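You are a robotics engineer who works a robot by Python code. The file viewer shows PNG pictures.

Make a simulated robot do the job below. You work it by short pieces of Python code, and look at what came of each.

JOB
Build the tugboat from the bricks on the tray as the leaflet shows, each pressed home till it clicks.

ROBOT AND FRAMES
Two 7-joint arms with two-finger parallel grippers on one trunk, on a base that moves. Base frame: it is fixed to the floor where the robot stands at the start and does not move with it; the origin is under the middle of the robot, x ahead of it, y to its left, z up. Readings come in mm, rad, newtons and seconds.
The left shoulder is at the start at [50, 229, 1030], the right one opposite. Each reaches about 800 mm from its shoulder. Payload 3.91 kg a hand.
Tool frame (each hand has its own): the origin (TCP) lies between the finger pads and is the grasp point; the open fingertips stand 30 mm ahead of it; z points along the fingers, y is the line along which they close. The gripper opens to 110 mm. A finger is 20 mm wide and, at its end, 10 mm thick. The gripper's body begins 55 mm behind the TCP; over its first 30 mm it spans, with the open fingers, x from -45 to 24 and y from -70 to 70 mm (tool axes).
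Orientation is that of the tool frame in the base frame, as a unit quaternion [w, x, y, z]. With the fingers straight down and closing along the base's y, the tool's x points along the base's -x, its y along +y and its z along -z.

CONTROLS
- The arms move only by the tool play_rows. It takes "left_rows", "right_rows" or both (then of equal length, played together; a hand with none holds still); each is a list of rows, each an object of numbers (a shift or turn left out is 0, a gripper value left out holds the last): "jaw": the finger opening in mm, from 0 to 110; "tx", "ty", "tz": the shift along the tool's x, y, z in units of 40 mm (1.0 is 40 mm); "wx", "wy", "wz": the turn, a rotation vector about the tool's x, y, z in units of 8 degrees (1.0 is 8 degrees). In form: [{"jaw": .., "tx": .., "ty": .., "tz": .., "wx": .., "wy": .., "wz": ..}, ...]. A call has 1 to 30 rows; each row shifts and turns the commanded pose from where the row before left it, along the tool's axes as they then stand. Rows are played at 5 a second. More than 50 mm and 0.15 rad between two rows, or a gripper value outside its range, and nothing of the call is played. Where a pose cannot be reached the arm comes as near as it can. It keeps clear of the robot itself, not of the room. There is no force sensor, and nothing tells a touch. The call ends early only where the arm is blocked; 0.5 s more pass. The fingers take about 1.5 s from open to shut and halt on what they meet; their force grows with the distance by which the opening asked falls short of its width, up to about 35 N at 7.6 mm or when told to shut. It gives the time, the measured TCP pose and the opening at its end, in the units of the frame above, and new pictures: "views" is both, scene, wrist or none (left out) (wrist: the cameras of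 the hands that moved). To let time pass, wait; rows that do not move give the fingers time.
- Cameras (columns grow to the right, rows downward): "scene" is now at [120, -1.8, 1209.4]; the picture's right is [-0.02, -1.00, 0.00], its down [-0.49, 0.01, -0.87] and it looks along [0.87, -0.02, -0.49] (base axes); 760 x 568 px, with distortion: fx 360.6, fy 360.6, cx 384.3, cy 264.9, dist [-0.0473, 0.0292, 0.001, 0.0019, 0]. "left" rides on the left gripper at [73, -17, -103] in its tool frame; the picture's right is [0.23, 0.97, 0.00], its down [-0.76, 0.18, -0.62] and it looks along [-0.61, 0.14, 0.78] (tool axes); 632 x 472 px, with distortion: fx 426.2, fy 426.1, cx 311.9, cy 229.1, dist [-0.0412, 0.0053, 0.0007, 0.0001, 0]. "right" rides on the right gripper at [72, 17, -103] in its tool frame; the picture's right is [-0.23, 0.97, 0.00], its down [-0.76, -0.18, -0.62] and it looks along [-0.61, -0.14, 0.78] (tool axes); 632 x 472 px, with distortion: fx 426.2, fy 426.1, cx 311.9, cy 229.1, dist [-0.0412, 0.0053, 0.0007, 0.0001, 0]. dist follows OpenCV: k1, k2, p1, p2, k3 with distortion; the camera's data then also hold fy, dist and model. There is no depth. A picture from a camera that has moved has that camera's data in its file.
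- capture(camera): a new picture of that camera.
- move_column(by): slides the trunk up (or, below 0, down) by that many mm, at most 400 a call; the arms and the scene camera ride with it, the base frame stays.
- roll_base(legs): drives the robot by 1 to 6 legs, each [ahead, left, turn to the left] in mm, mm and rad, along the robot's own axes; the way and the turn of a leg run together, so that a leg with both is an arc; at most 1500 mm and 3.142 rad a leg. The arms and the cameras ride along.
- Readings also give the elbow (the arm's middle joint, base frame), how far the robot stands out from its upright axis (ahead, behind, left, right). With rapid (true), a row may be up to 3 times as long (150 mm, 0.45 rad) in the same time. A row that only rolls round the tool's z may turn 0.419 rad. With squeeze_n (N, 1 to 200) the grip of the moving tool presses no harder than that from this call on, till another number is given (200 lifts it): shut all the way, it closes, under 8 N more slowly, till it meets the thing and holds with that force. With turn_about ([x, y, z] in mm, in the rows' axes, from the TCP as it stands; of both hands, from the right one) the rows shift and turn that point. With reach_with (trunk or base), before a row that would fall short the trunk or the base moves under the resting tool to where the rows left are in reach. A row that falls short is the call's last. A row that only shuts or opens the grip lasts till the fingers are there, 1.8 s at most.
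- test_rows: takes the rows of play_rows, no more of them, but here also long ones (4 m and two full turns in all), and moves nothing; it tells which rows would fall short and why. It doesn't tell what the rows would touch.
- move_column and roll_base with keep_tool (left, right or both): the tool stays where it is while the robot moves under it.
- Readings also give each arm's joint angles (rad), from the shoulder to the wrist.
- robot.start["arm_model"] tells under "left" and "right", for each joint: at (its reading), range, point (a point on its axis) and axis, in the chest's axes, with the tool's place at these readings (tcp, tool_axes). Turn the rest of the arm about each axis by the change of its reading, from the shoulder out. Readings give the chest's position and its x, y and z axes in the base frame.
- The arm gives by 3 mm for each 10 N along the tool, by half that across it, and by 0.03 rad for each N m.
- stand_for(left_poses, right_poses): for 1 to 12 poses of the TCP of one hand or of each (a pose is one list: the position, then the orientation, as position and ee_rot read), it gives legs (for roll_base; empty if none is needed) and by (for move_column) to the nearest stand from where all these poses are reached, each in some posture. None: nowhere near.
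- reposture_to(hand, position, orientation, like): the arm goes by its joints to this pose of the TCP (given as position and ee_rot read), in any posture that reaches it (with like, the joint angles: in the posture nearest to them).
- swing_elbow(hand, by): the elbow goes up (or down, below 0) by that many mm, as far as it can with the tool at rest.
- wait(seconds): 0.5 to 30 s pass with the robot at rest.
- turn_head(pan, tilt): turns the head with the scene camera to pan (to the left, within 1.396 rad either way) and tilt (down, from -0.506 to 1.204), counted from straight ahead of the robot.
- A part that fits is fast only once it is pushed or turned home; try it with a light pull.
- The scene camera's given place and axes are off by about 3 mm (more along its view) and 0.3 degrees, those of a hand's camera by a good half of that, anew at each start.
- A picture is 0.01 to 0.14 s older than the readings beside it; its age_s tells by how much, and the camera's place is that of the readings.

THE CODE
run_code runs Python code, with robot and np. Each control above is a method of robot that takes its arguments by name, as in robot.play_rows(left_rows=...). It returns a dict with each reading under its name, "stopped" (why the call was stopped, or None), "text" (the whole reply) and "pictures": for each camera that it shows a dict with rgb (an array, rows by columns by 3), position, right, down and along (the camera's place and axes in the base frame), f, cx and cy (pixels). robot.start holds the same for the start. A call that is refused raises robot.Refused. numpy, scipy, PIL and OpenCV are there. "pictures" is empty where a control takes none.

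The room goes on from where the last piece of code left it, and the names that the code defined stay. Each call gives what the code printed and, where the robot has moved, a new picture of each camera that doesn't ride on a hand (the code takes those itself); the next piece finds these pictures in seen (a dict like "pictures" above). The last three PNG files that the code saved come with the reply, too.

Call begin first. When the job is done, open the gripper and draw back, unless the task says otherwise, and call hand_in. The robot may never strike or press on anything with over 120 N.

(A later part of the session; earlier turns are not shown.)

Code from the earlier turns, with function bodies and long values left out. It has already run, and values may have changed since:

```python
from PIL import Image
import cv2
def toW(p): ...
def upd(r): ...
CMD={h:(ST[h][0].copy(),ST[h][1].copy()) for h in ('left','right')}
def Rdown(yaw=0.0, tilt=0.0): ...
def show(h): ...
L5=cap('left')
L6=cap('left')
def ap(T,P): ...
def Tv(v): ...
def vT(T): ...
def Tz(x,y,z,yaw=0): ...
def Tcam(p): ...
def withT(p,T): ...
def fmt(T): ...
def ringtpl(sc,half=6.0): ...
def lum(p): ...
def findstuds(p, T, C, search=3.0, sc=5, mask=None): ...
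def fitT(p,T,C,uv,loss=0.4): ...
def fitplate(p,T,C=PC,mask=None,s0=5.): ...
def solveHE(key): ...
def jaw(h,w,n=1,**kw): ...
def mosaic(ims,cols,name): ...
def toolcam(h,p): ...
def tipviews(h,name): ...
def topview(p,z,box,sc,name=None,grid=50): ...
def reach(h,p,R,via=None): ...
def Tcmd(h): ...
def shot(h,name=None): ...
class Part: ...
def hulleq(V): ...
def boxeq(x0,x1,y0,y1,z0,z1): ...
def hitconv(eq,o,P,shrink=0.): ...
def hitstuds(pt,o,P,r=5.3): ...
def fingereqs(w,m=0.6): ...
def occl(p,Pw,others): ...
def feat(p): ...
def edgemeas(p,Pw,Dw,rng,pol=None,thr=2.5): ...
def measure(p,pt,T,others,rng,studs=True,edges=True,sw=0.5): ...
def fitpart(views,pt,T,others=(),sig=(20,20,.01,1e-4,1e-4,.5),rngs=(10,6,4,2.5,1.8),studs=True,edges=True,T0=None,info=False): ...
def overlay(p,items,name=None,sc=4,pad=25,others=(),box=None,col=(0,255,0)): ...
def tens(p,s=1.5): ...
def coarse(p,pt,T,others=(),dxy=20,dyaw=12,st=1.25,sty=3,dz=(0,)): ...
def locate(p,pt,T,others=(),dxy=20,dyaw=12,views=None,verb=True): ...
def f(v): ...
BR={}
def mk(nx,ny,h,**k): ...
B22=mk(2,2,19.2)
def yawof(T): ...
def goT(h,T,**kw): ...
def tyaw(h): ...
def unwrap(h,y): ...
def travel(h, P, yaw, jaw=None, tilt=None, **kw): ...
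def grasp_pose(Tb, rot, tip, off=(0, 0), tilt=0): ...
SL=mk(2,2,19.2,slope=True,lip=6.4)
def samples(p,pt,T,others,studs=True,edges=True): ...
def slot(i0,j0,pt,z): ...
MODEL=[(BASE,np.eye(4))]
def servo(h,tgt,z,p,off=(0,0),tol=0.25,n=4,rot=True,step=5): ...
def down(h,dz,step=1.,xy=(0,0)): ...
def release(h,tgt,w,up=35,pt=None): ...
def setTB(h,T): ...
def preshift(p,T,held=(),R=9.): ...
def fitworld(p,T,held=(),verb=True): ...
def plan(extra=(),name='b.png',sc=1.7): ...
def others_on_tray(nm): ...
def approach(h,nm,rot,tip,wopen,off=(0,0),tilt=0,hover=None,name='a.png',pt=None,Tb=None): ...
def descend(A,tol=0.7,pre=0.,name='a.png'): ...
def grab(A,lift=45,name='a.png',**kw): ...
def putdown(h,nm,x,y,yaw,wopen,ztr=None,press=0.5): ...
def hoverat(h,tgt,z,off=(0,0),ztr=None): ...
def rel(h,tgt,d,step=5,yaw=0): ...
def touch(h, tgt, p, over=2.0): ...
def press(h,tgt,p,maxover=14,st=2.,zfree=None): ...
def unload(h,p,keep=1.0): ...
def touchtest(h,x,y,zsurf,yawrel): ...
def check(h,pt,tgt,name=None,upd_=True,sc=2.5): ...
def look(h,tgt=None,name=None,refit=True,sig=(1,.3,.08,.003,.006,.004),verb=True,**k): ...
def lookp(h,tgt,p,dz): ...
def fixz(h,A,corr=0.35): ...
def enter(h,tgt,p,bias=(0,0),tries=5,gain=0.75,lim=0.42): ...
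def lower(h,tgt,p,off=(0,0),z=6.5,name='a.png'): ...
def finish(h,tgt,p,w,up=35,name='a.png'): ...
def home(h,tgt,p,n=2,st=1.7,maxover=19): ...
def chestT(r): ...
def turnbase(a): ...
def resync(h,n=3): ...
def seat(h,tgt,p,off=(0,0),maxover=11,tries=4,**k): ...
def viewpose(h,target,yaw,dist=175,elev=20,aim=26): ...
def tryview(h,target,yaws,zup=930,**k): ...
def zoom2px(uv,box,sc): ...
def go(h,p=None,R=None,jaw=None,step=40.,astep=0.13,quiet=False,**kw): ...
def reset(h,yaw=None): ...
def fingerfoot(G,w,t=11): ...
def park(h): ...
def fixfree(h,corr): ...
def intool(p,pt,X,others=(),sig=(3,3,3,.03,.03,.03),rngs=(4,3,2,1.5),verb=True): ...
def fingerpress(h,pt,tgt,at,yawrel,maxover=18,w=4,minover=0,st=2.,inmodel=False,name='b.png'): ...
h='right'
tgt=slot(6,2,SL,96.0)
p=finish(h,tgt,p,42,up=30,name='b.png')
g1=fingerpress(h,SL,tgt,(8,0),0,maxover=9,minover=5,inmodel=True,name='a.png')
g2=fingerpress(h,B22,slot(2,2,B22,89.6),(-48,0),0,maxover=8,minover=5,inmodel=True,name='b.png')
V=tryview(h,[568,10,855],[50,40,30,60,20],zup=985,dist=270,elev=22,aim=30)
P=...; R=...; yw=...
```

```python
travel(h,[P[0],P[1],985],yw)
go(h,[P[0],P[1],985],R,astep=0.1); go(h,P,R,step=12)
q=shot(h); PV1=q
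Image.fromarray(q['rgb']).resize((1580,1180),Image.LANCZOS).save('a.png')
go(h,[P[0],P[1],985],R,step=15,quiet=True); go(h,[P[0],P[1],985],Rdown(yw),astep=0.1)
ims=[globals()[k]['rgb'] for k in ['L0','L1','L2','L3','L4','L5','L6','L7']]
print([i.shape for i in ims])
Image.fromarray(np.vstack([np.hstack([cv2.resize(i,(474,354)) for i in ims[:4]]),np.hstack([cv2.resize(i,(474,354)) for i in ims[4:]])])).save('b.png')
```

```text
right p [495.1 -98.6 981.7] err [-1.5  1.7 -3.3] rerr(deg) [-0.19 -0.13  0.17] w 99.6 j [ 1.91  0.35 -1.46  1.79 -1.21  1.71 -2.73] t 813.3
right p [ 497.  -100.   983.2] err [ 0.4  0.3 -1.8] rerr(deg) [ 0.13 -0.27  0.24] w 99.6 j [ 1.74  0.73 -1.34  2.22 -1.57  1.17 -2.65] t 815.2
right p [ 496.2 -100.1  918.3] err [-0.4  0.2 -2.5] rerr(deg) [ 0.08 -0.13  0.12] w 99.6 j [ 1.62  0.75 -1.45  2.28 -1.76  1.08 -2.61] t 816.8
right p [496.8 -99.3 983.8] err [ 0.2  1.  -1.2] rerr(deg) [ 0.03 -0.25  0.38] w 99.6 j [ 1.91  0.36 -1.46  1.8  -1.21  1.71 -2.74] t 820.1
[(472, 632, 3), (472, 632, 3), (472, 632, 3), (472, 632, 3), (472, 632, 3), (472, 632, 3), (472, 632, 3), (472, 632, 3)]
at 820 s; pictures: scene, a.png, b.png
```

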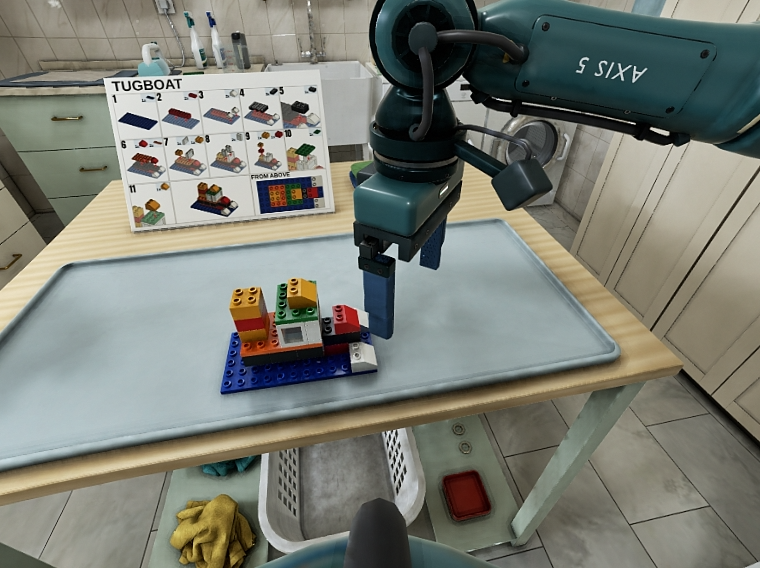

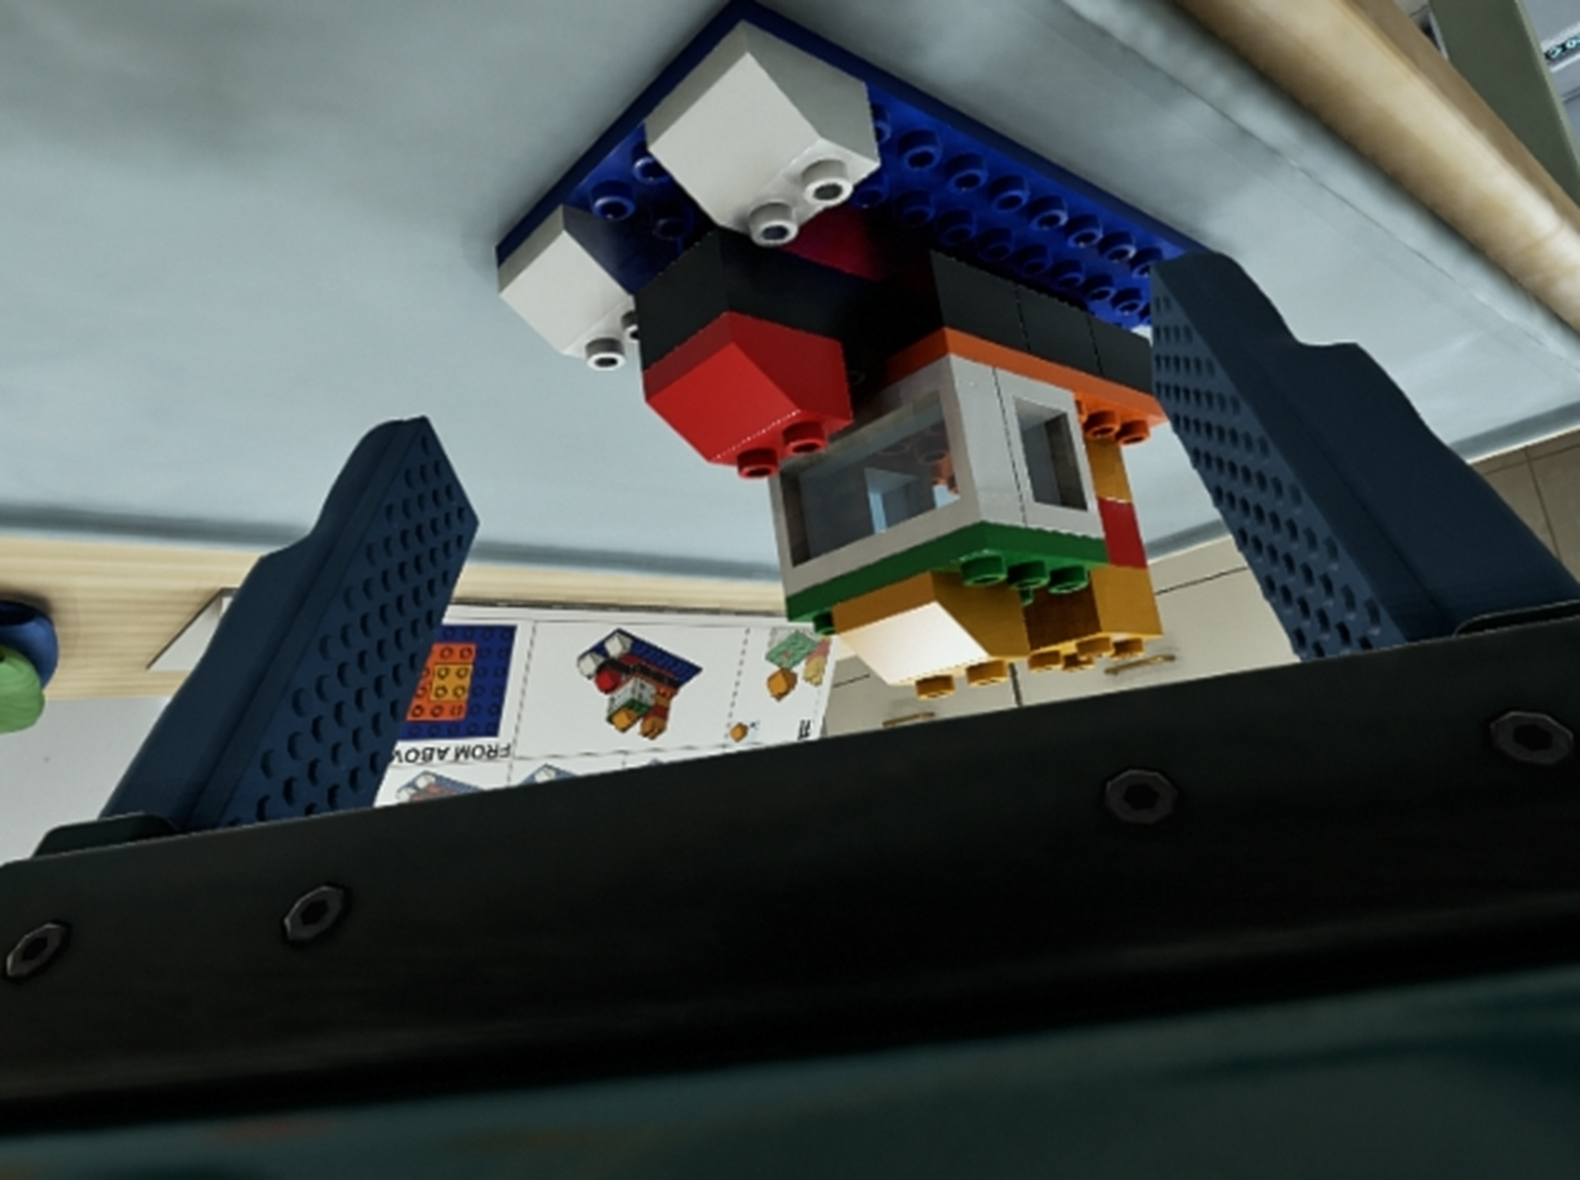

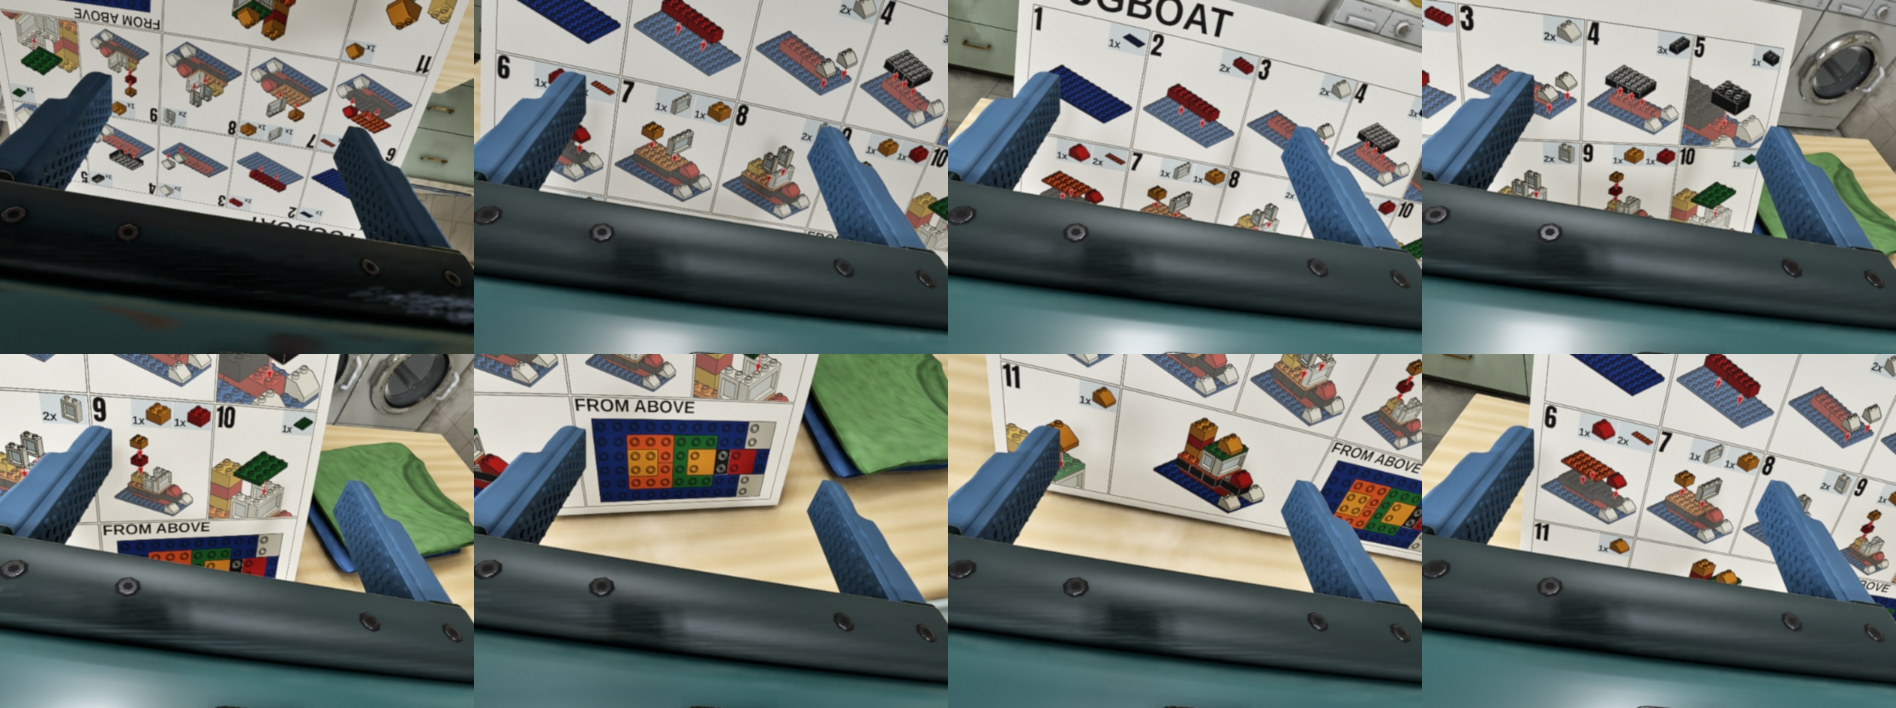

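```python
travel('right',[420,-340,1000],-45,jaw=100)
travel('left',[480,330,1000],40,jaw=100)
upd(robot.wait(seconds=2))
a=Image.fromarray(PV1['rgb'][0:300,170:520]).rotate(180).resize((933,800),Image.LANCZOS)
b=Image.fromarray(L6['rgb'][60:235,240:445]).resize((937,800),Image.LANCZOS)
Image.fromarray(np.hstack([np.array(a),np.array(b)])).save('a.png')
s=robot.capture(camera='scene')['pictures']['scene']['rgb']
c=Image.fromarray(s[265:405,205:395]).resize((950,700),Image.LANCZOS)
d=Image.fromarray(L5['rgb'][50:225,140:410]).resize((1080,700),Image.LANCZOS)
Image.fromarray(np.hstack([np.array(c),np.array(d)])).save('b.png')
for k in CMD: show(k)
```

```text
right p [ 421.  -339.5  998.8] err [ 1.   0.5 -1.2] rerr(deg) [ 0.17 -0.28 -0.03] w 99.6 j [ 2.1   1.15 -1.6   2.08 -1.15  1.85 -1.57] t 823.1
left p [ 477.9  328.  1000.1] err [-2.1 -2.   0.1] rerr(deg) [ 0.21 -0.15  0.21] w 99.8 j [ 0.52  2.07 -0.17  2.16 -0.99  1.64 -1.8 ] t 826.4
left p [ 478.1  327.9 1000.3] err [-1.9 -2.1  0.3] rerr(deg) [ 0.16 -0.05  0.46] w 99.8 j [ 0.52  2.07 -0.17  2.16 -0.99  1.64 -1.8 ] t 828.4
right p [ 420.7 -339.2  998.7] err [ 0.7  0.8 -1.3] rerr(deg) [ 0.08 -0.14  0.12] w 99.6 j [ 2.13  1.15 -1.63  2.08 -1.14  1.84 -1.57] t 828.4
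at 828 s; pictures: scene, a.png
```

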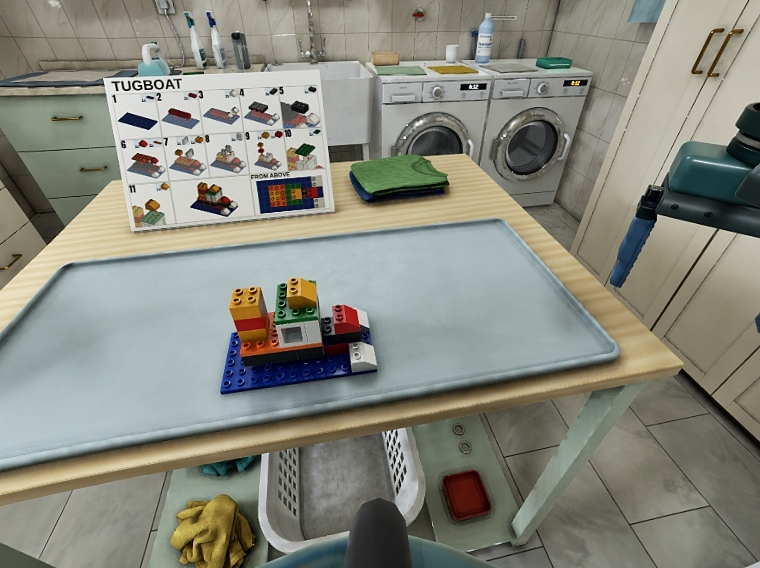

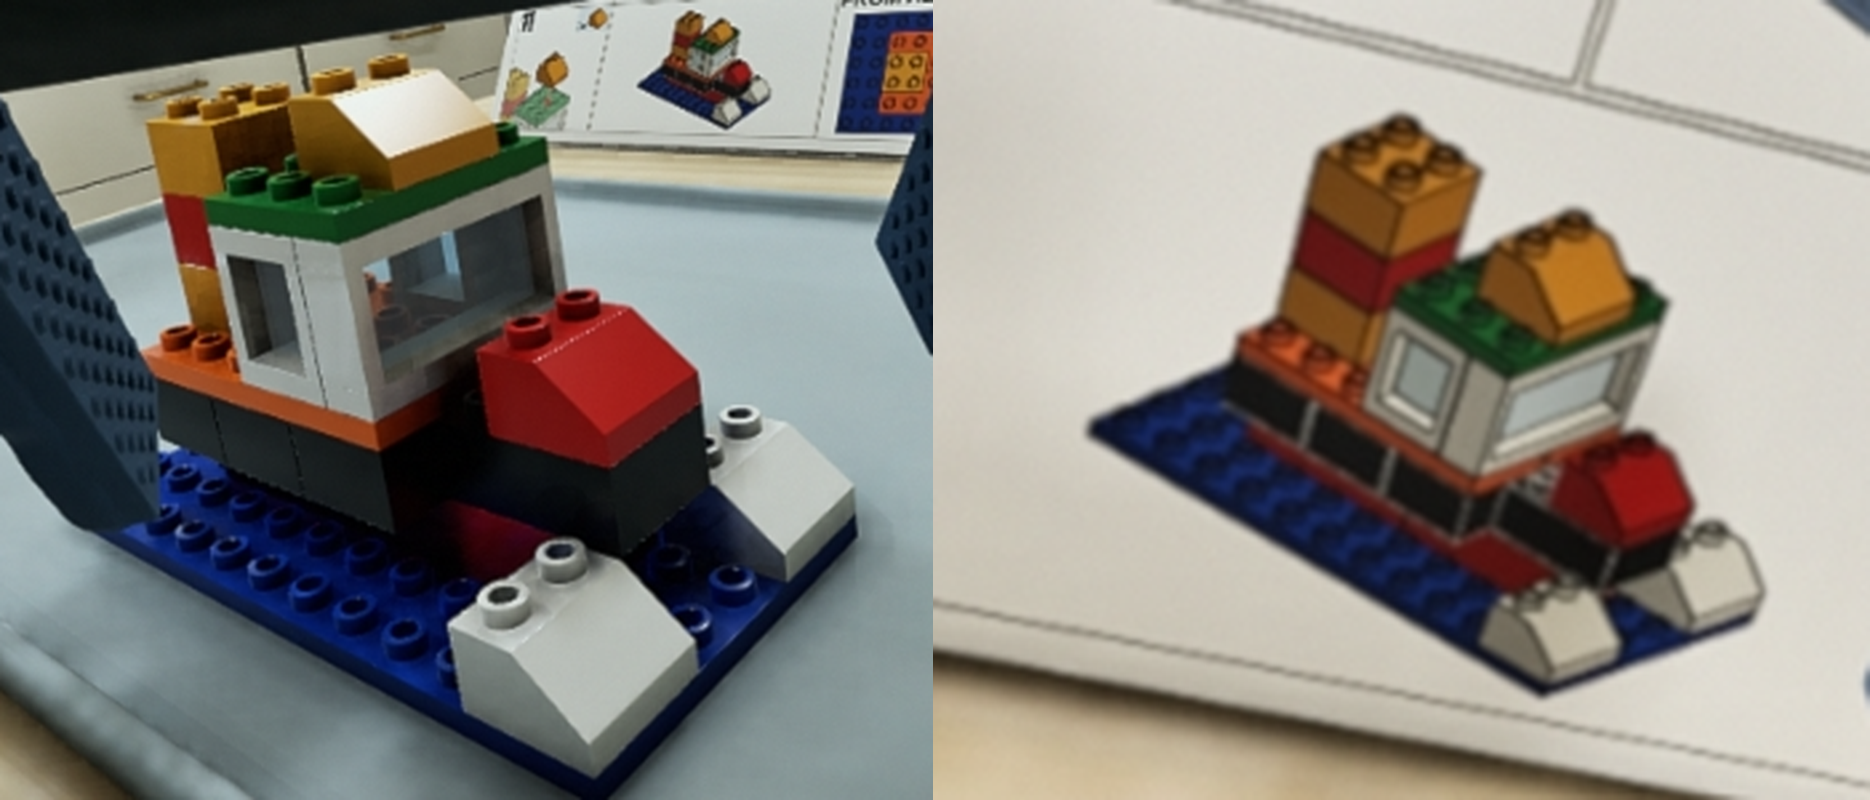

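```python
r=robot.wait(seconds=1); print(r['text'][:1500])
for k,v in r.items():
    if 'elbow' in k: print(k,v)
for k in ('left','right'):
    if isinstance(r.get(k),dict) and 'elbow' in r[k]: print(k,r[k]['elbow'])
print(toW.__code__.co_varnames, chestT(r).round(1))
```

```text
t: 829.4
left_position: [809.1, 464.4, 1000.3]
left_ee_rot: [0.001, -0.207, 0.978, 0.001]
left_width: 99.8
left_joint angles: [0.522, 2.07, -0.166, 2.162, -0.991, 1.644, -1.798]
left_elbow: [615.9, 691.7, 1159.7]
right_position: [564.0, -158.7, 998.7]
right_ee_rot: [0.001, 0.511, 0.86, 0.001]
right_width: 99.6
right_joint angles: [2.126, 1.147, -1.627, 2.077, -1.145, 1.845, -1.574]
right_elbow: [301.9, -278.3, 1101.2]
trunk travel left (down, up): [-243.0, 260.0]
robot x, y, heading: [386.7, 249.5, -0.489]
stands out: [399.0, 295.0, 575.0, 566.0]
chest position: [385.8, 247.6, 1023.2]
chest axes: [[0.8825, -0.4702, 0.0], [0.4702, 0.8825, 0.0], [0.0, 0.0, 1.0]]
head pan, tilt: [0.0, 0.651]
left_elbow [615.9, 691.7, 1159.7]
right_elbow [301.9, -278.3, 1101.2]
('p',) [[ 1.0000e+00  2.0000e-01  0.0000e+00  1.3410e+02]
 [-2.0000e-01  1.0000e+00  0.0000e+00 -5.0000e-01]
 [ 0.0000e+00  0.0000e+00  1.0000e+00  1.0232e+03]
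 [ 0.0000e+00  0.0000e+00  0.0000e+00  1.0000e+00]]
at 829 s; pictures: scene
```

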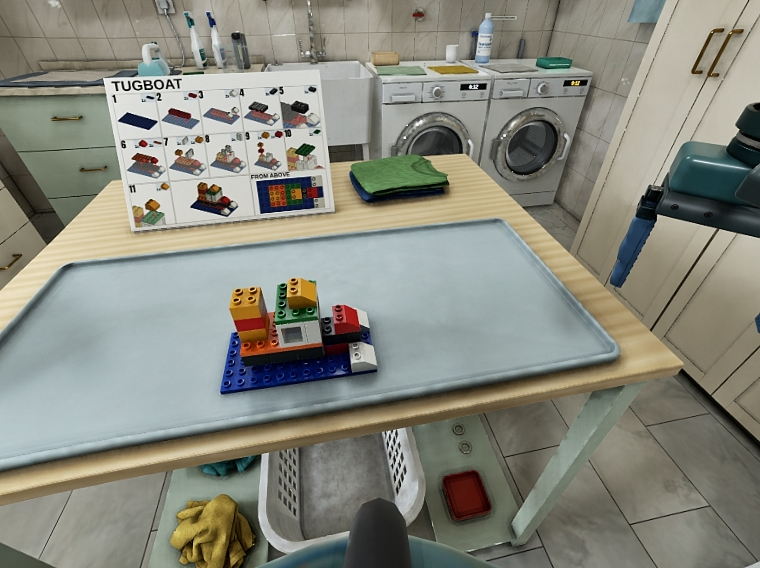

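Request:
hand_in()

```text
Handed in.
```

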